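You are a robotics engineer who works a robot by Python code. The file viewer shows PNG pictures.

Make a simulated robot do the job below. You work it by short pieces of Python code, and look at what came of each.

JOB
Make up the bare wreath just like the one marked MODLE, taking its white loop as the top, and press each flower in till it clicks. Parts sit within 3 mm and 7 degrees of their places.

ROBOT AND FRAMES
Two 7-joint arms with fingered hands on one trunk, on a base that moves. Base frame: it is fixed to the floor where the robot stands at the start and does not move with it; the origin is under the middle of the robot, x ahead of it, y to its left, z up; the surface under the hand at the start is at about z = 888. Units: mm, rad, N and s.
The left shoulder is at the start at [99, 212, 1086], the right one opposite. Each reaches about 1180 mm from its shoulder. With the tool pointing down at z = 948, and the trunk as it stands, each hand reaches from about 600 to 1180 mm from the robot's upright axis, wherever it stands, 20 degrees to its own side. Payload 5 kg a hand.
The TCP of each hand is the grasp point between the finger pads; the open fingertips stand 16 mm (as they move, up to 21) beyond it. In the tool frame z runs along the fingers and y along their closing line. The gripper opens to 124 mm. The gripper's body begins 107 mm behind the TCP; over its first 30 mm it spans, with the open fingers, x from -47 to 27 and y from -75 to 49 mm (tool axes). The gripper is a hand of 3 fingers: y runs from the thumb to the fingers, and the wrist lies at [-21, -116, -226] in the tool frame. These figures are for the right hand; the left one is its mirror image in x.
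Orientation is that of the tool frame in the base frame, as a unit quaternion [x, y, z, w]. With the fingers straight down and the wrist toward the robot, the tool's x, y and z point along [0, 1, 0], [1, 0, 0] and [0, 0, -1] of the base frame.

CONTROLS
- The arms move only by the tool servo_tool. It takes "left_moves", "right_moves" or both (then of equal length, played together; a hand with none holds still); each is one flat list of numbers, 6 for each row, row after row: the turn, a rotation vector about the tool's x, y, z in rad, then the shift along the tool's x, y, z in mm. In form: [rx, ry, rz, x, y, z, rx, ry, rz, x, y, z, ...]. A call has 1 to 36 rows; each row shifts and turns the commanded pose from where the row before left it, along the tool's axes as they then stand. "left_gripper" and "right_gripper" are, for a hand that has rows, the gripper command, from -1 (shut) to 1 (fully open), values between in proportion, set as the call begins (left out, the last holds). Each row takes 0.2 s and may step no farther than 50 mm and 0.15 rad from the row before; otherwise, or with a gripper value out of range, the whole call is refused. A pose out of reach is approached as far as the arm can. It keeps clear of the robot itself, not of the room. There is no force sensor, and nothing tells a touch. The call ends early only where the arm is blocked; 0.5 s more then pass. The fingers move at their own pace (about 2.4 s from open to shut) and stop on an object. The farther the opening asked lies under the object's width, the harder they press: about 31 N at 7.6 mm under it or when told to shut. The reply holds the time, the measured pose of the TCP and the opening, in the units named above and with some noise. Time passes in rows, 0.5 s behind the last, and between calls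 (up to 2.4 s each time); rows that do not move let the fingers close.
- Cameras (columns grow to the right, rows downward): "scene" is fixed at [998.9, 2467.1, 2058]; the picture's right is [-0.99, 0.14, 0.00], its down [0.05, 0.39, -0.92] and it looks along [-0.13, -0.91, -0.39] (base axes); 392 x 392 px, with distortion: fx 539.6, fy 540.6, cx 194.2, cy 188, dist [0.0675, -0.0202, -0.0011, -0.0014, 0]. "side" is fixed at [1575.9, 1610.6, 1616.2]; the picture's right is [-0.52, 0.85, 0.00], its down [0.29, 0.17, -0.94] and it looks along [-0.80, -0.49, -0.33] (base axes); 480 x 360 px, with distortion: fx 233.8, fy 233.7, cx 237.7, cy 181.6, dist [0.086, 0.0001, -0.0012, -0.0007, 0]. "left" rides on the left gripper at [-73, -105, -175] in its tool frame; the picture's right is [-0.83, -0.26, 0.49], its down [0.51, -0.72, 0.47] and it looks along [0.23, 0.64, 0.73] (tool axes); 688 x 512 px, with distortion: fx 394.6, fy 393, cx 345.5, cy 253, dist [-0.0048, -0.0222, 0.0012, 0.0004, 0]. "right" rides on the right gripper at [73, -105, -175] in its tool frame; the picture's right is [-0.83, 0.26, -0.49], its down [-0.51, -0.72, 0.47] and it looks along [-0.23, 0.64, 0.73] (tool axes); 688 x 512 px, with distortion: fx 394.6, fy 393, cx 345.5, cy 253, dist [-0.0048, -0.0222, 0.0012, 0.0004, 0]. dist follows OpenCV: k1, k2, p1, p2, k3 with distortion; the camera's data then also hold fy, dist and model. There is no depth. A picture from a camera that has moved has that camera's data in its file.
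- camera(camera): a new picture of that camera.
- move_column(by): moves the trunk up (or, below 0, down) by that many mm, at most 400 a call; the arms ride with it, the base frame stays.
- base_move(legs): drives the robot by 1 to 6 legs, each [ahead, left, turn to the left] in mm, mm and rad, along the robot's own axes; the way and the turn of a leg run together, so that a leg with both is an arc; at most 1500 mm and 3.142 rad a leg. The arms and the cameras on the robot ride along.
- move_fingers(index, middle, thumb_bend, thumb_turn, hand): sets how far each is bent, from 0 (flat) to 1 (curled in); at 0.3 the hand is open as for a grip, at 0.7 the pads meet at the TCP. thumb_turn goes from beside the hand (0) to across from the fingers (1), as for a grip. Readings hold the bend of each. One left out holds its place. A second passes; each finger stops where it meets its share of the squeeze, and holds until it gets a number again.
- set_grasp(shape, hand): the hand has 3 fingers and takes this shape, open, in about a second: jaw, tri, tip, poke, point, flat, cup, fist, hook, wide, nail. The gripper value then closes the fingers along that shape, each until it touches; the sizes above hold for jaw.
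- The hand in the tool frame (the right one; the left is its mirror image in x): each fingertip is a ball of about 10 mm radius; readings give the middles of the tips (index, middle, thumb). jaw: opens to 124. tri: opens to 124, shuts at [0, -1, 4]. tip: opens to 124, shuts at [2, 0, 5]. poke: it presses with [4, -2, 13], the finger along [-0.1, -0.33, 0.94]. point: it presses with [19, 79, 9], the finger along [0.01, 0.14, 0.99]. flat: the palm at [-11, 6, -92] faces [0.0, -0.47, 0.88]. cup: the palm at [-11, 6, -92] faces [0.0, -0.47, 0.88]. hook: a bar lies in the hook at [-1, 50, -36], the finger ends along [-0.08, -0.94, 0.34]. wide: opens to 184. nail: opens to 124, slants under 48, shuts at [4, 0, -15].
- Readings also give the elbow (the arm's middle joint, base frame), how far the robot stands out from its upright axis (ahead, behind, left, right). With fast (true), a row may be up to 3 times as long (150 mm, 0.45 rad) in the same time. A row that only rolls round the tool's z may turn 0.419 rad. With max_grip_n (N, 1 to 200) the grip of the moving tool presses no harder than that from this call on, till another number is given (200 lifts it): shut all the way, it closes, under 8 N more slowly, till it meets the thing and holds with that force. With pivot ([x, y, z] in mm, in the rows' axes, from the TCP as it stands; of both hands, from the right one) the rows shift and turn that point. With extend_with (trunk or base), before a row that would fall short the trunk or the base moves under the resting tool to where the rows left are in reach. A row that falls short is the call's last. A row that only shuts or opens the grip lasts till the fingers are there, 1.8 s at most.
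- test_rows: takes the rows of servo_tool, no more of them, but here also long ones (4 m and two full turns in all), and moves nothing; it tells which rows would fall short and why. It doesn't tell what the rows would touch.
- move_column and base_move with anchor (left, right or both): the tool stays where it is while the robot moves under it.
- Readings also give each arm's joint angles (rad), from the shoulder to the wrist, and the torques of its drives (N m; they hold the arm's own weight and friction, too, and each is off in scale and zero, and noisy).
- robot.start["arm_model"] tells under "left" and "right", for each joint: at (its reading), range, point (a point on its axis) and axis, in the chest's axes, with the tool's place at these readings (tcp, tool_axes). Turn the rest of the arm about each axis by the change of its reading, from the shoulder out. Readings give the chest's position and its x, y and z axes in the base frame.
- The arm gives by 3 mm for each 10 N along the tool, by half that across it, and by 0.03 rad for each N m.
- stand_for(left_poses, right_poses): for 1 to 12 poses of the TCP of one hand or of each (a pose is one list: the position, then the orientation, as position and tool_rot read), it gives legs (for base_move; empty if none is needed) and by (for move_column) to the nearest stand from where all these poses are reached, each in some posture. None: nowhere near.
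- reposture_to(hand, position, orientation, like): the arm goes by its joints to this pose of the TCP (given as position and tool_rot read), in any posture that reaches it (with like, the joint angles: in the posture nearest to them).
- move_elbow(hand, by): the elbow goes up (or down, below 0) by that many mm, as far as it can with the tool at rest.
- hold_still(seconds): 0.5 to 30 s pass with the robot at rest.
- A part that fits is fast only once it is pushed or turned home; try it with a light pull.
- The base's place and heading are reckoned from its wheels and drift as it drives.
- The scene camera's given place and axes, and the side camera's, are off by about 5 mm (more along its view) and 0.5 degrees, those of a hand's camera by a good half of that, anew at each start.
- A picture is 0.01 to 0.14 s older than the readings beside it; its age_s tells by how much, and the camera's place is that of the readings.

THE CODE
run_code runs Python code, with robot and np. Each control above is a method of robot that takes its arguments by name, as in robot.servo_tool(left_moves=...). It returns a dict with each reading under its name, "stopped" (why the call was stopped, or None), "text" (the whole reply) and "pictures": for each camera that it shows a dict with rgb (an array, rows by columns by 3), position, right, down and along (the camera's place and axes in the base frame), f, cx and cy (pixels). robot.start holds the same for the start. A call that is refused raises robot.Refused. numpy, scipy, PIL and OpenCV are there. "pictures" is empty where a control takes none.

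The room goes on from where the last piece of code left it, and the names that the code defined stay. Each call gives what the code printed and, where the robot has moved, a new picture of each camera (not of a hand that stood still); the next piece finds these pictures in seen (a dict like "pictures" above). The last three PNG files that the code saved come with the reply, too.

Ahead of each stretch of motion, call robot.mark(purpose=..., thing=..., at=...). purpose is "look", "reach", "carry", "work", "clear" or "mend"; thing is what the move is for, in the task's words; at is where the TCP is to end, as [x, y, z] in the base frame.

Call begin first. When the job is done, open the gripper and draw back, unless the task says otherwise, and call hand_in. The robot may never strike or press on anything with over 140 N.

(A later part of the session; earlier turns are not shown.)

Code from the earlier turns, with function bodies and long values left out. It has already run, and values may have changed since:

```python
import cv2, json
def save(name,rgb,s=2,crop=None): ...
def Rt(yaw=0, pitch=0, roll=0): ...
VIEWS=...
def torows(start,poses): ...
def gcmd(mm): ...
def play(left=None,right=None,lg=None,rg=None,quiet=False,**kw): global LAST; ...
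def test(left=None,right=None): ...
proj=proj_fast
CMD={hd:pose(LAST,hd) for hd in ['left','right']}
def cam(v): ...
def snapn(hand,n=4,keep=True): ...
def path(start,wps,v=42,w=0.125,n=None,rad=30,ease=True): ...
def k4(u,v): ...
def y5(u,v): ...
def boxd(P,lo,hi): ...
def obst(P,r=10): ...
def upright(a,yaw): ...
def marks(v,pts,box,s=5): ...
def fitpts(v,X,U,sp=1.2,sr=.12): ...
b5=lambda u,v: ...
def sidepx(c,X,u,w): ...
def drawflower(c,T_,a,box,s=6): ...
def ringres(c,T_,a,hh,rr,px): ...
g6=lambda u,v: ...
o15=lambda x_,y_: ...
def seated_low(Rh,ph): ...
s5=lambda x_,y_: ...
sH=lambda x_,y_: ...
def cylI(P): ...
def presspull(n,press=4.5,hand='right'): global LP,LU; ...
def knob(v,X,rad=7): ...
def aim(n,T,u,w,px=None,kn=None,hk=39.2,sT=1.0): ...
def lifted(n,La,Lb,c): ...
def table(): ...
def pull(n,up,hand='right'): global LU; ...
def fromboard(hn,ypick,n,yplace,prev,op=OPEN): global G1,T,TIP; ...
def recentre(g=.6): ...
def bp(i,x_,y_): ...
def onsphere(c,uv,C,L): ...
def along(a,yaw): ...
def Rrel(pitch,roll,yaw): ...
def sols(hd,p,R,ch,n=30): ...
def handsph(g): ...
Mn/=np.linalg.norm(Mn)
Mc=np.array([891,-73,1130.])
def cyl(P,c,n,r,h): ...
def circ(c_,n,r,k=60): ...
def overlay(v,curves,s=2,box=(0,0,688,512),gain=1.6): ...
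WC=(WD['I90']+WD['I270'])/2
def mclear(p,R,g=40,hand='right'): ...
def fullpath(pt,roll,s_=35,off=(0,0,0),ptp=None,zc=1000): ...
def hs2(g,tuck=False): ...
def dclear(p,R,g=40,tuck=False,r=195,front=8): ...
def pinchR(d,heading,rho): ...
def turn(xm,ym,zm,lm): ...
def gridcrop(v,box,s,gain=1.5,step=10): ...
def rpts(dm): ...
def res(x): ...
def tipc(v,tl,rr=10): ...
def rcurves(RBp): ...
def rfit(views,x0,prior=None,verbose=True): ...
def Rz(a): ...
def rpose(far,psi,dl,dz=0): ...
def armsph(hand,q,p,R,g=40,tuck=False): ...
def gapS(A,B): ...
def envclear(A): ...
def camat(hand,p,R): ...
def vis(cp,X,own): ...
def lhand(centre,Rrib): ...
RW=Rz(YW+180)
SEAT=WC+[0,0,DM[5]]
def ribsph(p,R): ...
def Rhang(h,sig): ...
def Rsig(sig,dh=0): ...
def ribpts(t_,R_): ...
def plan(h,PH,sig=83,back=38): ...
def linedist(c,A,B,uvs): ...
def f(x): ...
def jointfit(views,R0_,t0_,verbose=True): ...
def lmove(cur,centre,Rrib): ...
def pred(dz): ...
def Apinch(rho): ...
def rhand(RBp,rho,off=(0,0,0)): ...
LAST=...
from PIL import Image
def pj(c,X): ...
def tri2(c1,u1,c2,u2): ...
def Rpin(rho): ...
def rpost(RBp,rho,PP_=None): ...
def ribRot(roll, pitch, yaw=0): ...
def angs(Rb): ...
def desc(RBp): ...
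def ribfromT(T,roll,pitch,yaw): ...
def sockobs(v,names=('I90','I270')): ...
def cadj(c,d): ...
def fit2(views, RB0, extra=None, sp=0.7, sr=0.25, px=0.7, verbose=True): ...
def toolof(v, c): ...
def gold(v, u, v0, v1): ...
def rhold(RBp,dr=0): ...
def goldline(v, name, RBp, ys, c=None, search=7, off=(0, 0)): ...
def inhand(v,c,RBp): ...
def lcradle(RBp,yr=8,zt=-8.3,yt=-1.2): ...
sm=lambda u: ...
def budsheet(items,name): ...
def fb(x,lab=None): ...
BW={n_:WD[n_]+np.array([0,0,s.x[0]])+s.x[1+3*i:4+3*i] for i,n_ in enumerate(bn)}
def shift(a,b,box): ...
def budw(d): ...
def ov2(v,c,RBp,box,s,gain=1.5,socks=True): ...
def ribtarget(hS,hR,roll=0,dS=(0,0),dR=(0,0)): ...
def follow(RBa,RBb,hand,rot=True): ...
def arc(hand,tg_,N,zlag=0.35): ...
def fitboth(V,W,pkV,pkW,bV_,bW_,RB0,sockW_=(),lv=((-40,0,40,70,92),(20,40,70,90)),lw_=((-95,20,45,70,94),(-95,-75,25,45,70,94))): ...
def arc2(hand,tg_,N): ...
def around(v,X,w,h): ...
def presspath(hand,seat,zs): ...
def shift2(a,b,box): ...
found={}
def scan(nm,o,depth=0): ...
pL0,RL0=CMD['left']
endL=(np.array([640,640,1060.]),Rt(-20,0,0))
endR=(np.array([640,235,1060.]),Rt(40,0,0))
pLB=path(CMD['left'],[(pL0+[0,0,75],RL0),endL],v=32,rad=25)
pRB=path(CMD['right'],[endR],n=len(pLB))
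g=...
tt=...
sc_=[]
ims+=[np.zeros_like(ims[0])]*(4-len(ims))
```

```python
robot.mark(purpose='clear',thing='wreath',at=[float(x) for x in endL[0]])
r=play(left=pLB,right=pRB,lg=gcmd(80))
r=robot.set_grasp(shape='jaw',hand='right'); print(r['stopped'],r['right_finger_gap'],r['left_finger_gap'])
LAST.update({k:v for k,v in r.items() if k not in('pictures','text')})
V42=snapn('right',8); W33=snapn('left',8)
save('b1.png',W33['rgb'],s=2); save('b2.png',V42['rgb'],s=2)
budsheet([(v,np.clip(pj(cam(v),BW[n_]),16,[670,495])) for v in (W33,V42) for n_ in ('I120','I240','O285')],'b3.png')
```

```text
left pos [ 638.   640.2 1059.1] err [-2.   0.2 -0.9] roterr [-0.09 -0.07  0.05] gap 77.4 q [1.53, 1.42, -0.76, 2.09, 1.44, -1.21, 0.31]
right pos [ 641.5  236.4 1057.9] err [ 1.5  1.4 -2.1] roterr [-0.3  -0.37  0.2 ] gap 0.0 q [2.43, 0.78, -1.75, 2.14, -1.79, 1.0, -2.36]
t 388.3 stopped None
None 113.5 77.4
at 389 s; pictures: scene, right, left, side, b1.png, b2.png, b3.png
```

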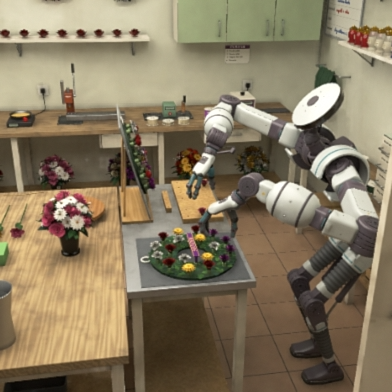

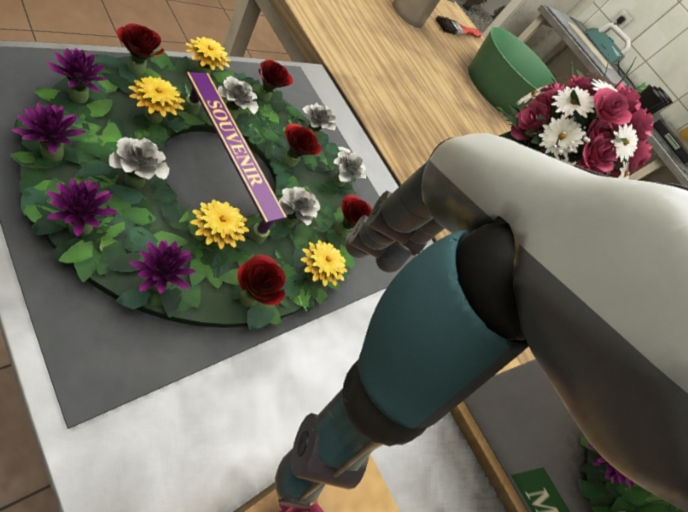

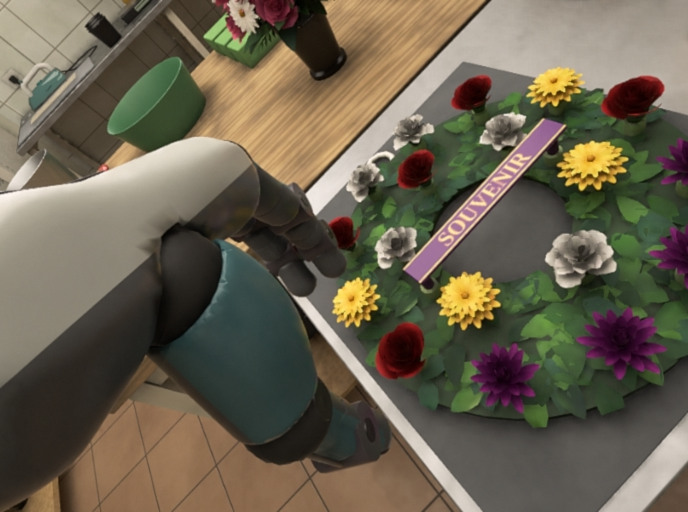

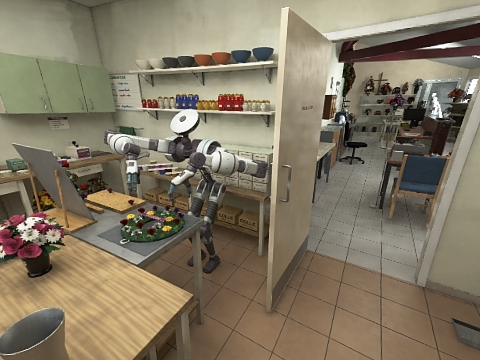

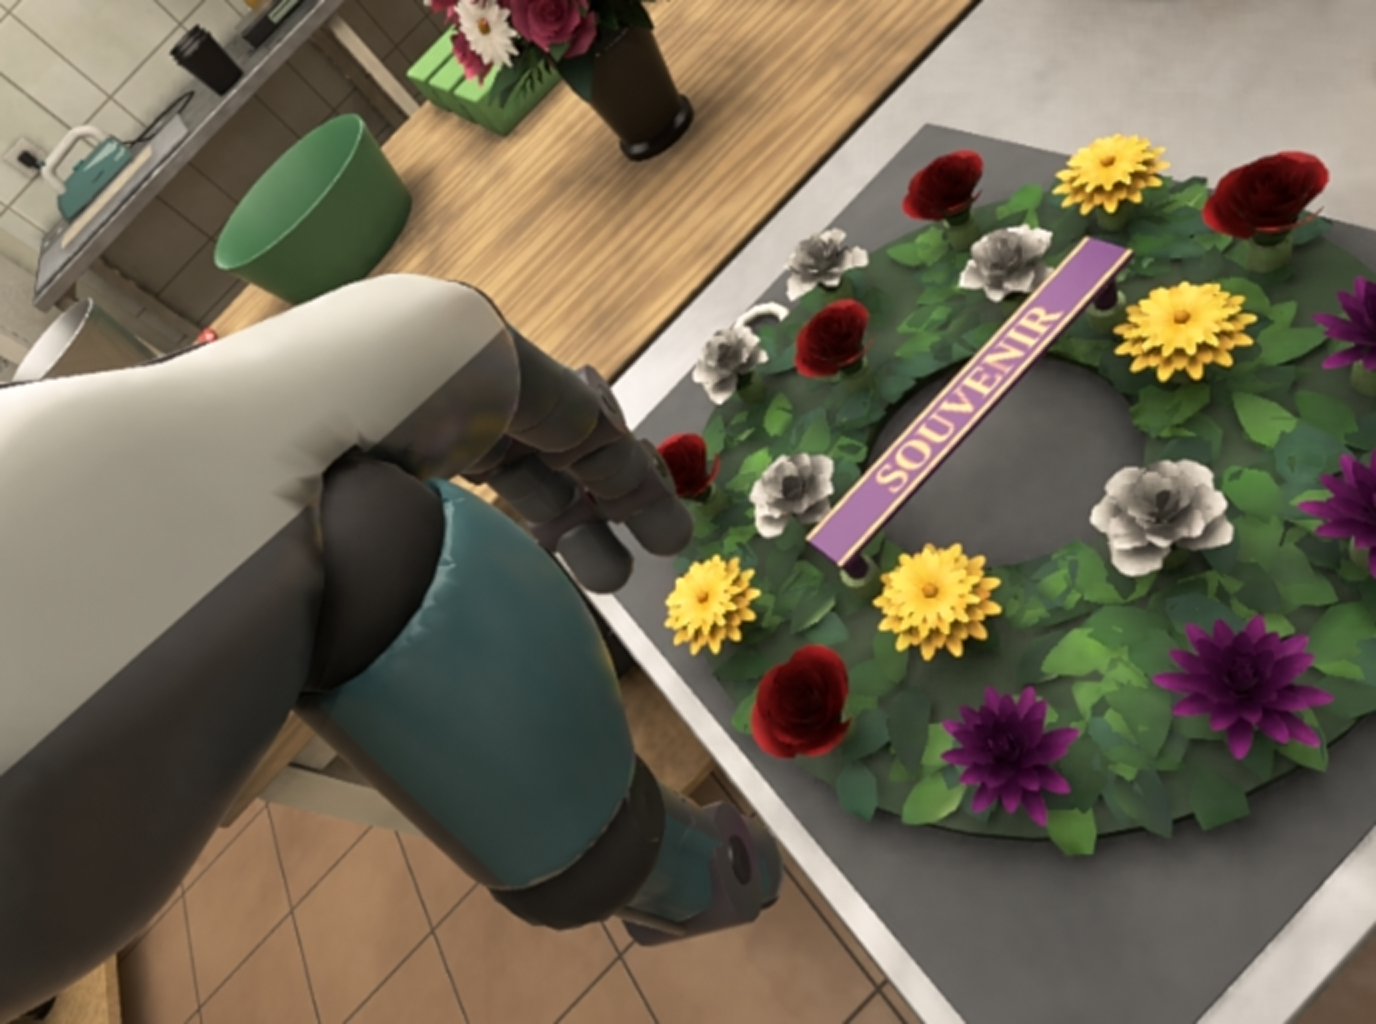

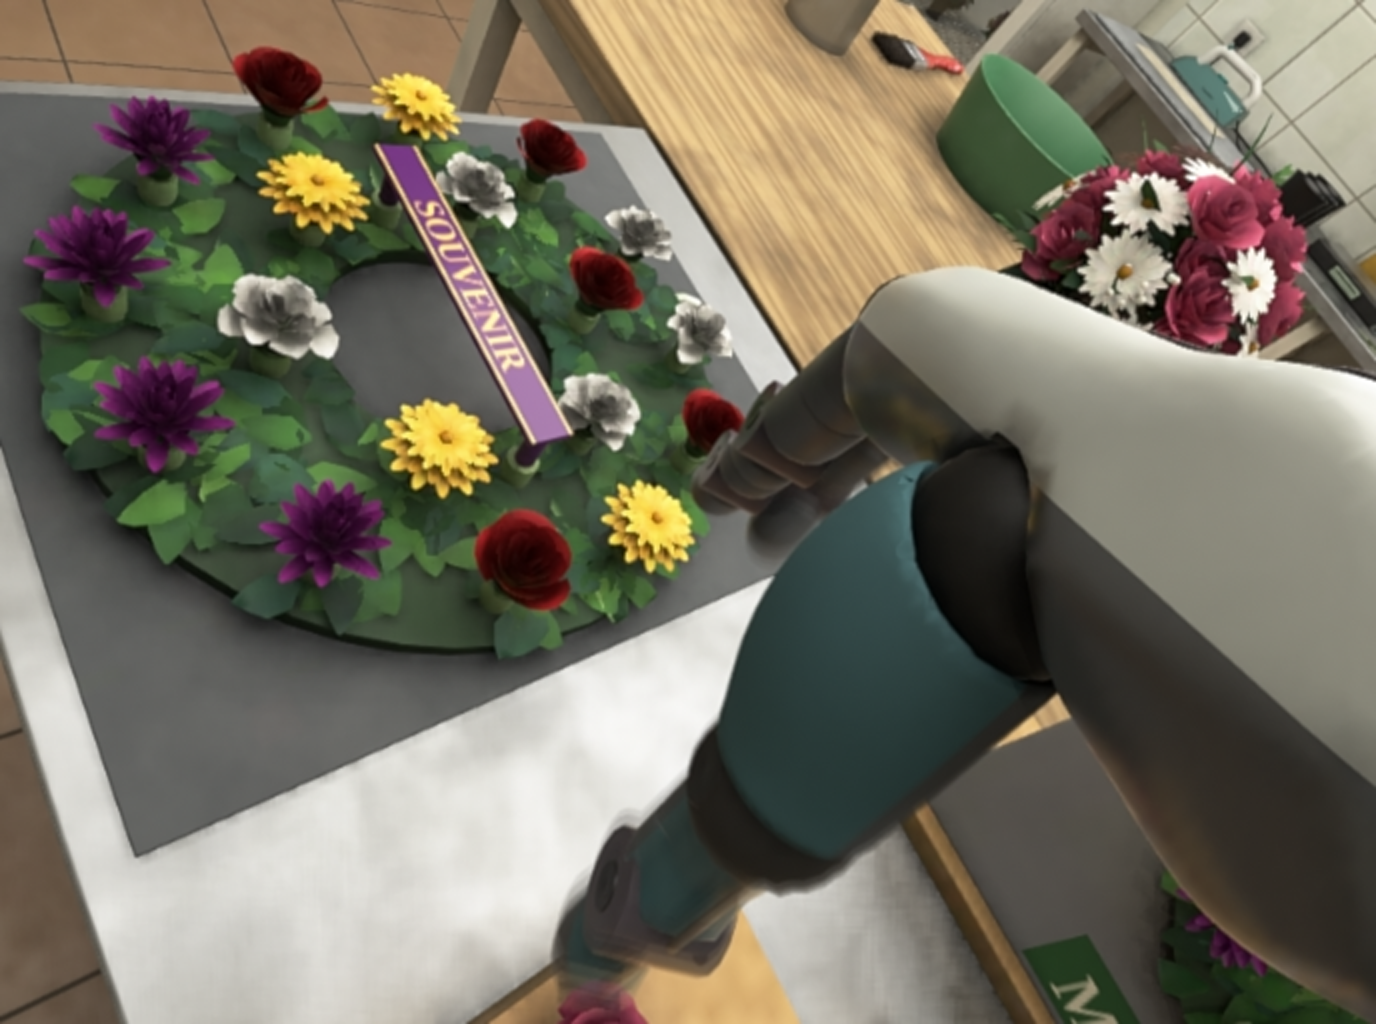

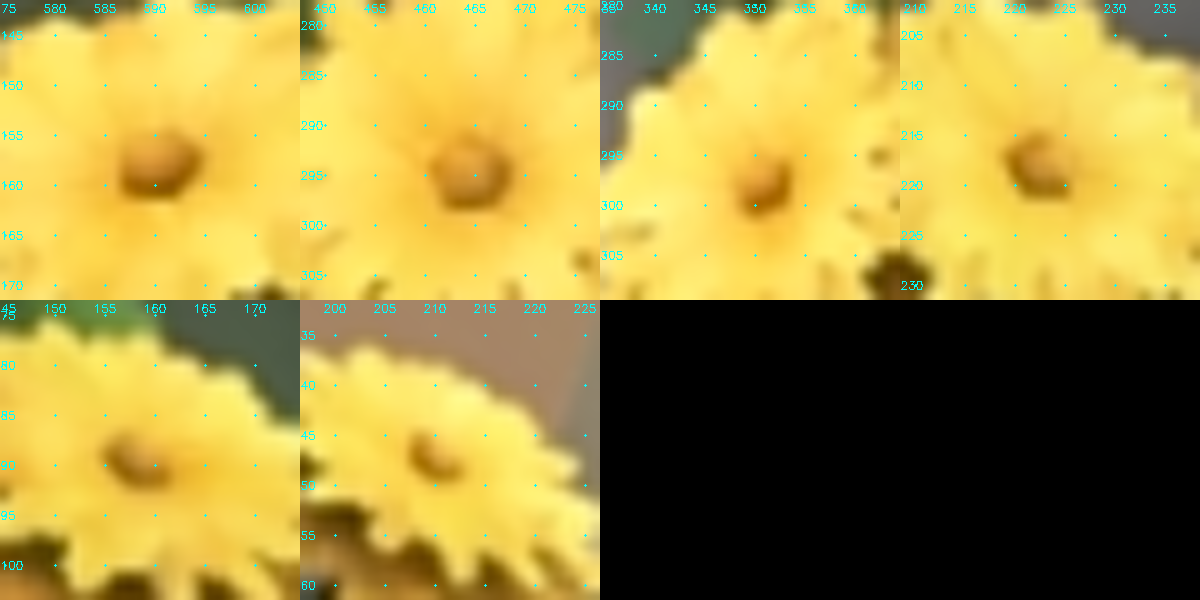

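```python
ys=(-92,-70,-30,10,50,70,92)
RHF,cs=fitboth(V42,W33,{'fR':(188.7,72.6),'nR':(208.0,73.0),'fL':(266.6,220.8),'nL':(285.6,216.6)},{'nR':(404.0,269.3),'fR':(420.3,282.6),'nL':(543.6,118.6),'fL':(565.2,125.2)},
   {'I120':(222.5,218.2),'I240':(158.3,89.6),'O285':(210.2,47.2)},{'I120':(590.3,158.1),'I240':(464.5,294.8),'O285':(350.8,298.2)},(SEAT,RW),lv=(ys,ys),lw_=(ys,ys))
def planewarp(c,rgb,O,ex,ey,half=200,s=1.6):
    a=np.arange(-half,half,1/s); U,V_=np.meshgrid(a,a); X=O+U.reshape(-1,1)*ex-V_.reshape(-1,1)*ey
    q=np.asarray(proj(c,X)).astype(np.float32).reshape(len(a),len(a),2)
    return cv2.remap(rgb,q[...,0],q[...,1],cv2.INTER_CUBIC)
A=planewarp(cs[0],V42['rgb'],WC+[0,0,22],RW[:,1],-RW[:,0])
exm=np.cross([0,0,1.],Mn); exm/=np.linalg.norm(exm); eym=np.cross(Mn,exm)
B=planewarp(cam(VIEWS[2]),VIEWS[2]['rgb'],Mc,exm,eym)
Image.fromarray(np.hstack([np.clip(B*1.4,0,255).astype(np.uint8),A])).save('b1.png')
r=robot.camera(camera='scene'); 
Image.fromarray(np.hstack([cv2.resize(robot.start['pictures']['scene']['rgb'],None,fx=1.7,fy=1.7),cv2.resize(r['pictures']['scene']['rgb'],None,fx=1.7,fy=1.7)])).save('b2.png')
```

```text
[(0, 'fR', array([-0.5, -0.1])), (0, 'nR', array([-0.5,  0.4])), (0, 'fL', array([0.3, 0.6])), (0, 'nL', array([0.1, 0.6])), (0, 'gn', np.float64(0.1)), (0, 'gn', np.float64(-0.5)), (0, 'gn', np.float64(0.1)), (0, 'gn', np.float64(0.2)), (0, 'gn', np.float64(0.2)), (0, 'gn', np.float64(0.1)), (0, 'gn', np.float64(0.1)), (0, 'gf', np.float64(0.1)), (0, 'gf', np.float64(0.1)), (0, 'gf', np.float64(0.1)), (0, 'gf', np.float64(-0.1)), (0, 'gf', np.float64(-0.1)), (0, 'gf', np.float64(-0.1)), (0, 'gf', np.float64(-0.1)), (0, 'w', array([ 0. , -0.4])), (0, 'w', array([ 0. , -0.2])), (0, 'w', array([0.2, 0.2])), (1, 'nR', array([-1. ,  0.2])), (1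, 'fR', array([-1.4, -0.3])), (1, 'nL', array([-0.1, -0.6])), (1, 'fL', array([-0.2, -0.7])), (1, 'gn', np.float64(-0.1)), (1, 'gn', np.float64(-0.2)), (1, 'gn', np.float64(0.0)), (1, 'gn', np.float64(0.0)), (1, 'gn', np.float64(-0.0)), (1, 'gn', np.float64(-0.1)), (1, 'gn', np.float64(0.0)), (1, 'gf', np.float64(-0.3)), (1, 'gf', np.float64(-0.2)), (1, 'gf', np.float64(-0.2)), (1, 'gf', np.float64(-0.3)), (1, 'gf', np.float64(-0.2)), (1, 'gf', np.float64(-0.2)), (1, 'gf', np.float64(-0.1)), (1, 'w', array([-0.1,  0.1])), (1, 'w', array([0.3, 0.4])), (1, 'w', array([ 0.2, -0.5]))]
centre-SEAT [ 0.98 -0.71 -0.3 ] {'yaw': np.float64(0.1), 'pitch': np.float64(0.1), 'roll': np.float64(-0.3)}  Stip-I270 [  1.02  -0.8  -15.32]  Rtip-I90 [  1.49  -0.81 -14.94]
cam corr [[ 0.15  0.11  0.15  0.1  -0.03 -0.33]
 [-0.12  0.24  0.21  0.05 -0.24 -0.32]]
tR sd [0.99 0.34 0.68]
tL sd [0.99 0.34 0.67]
tool-CMD [ 0.55  0.64 -0.79] [-0.23 -0.33 -0.06]
right tips in ribbon [array([ 40.21, 194.41, 130.23]), array([ 27.79, 213.17, 129.87]), array([141.18, 284.27, 131.83])]
tool axes in ribbon [ 0.63 -0.78  0.   -0.78 -0.63  0.   -0.   -0.   -1.  ]
tool-CMD [-0.9   0.38  0.19] [-0.13 -0.3  -0.23]
left tips in ribbon [array([  37.83, -137.82,  131.39]), array([  29.27, -159.49,  132.28]), array([ 127.65, -182.18,  133.84])]
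tool axes in ribbon [-0.36 -0.93  0.   -0.93  0.36  0.   -0.   -0.   -1.  ]
at 389 s; pictures: b1.png, b2.png
```

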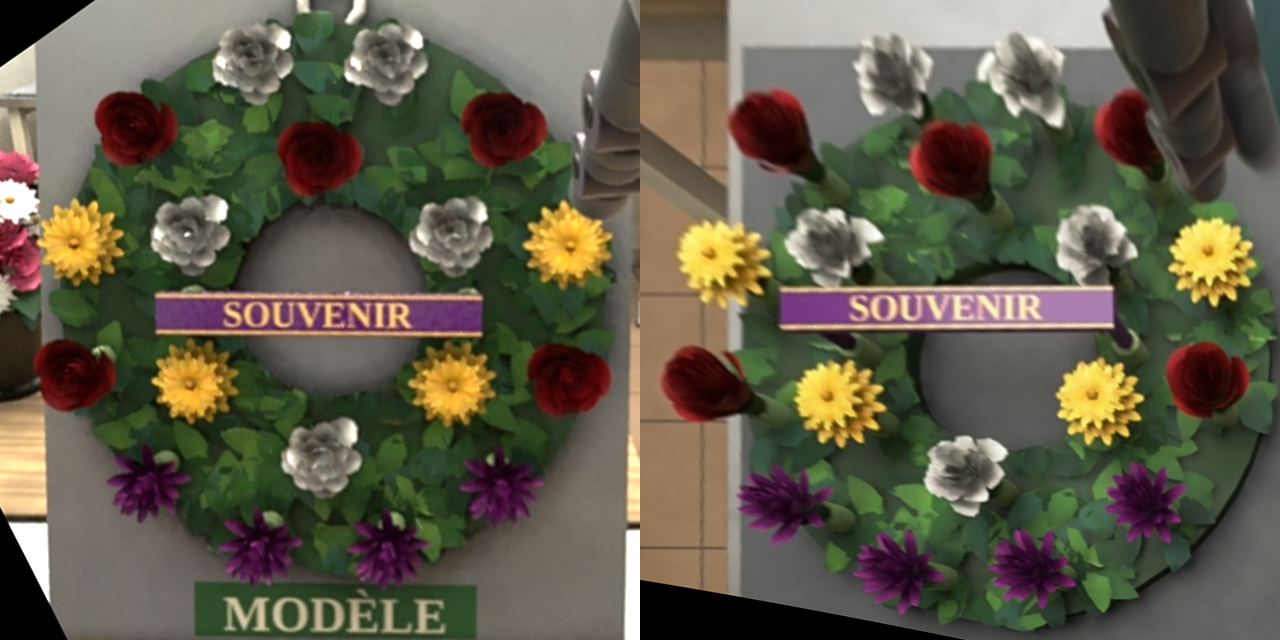

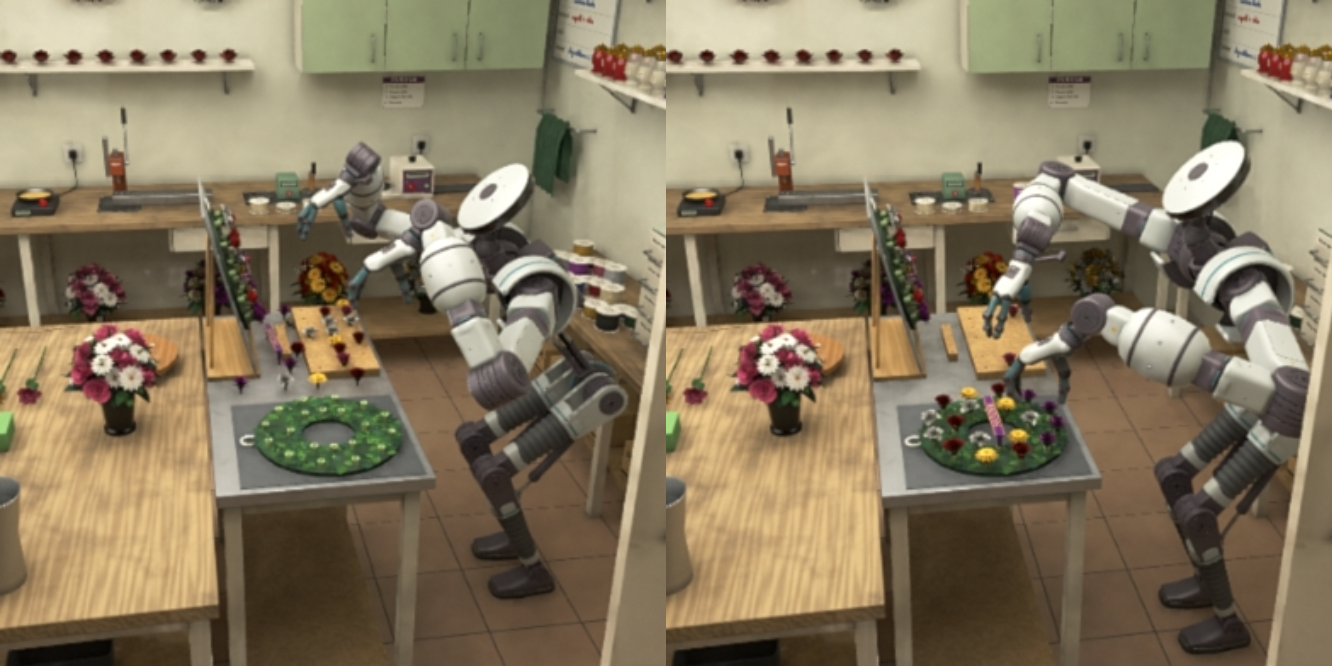

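Request:
hand_in()

```text
Handed in.
```

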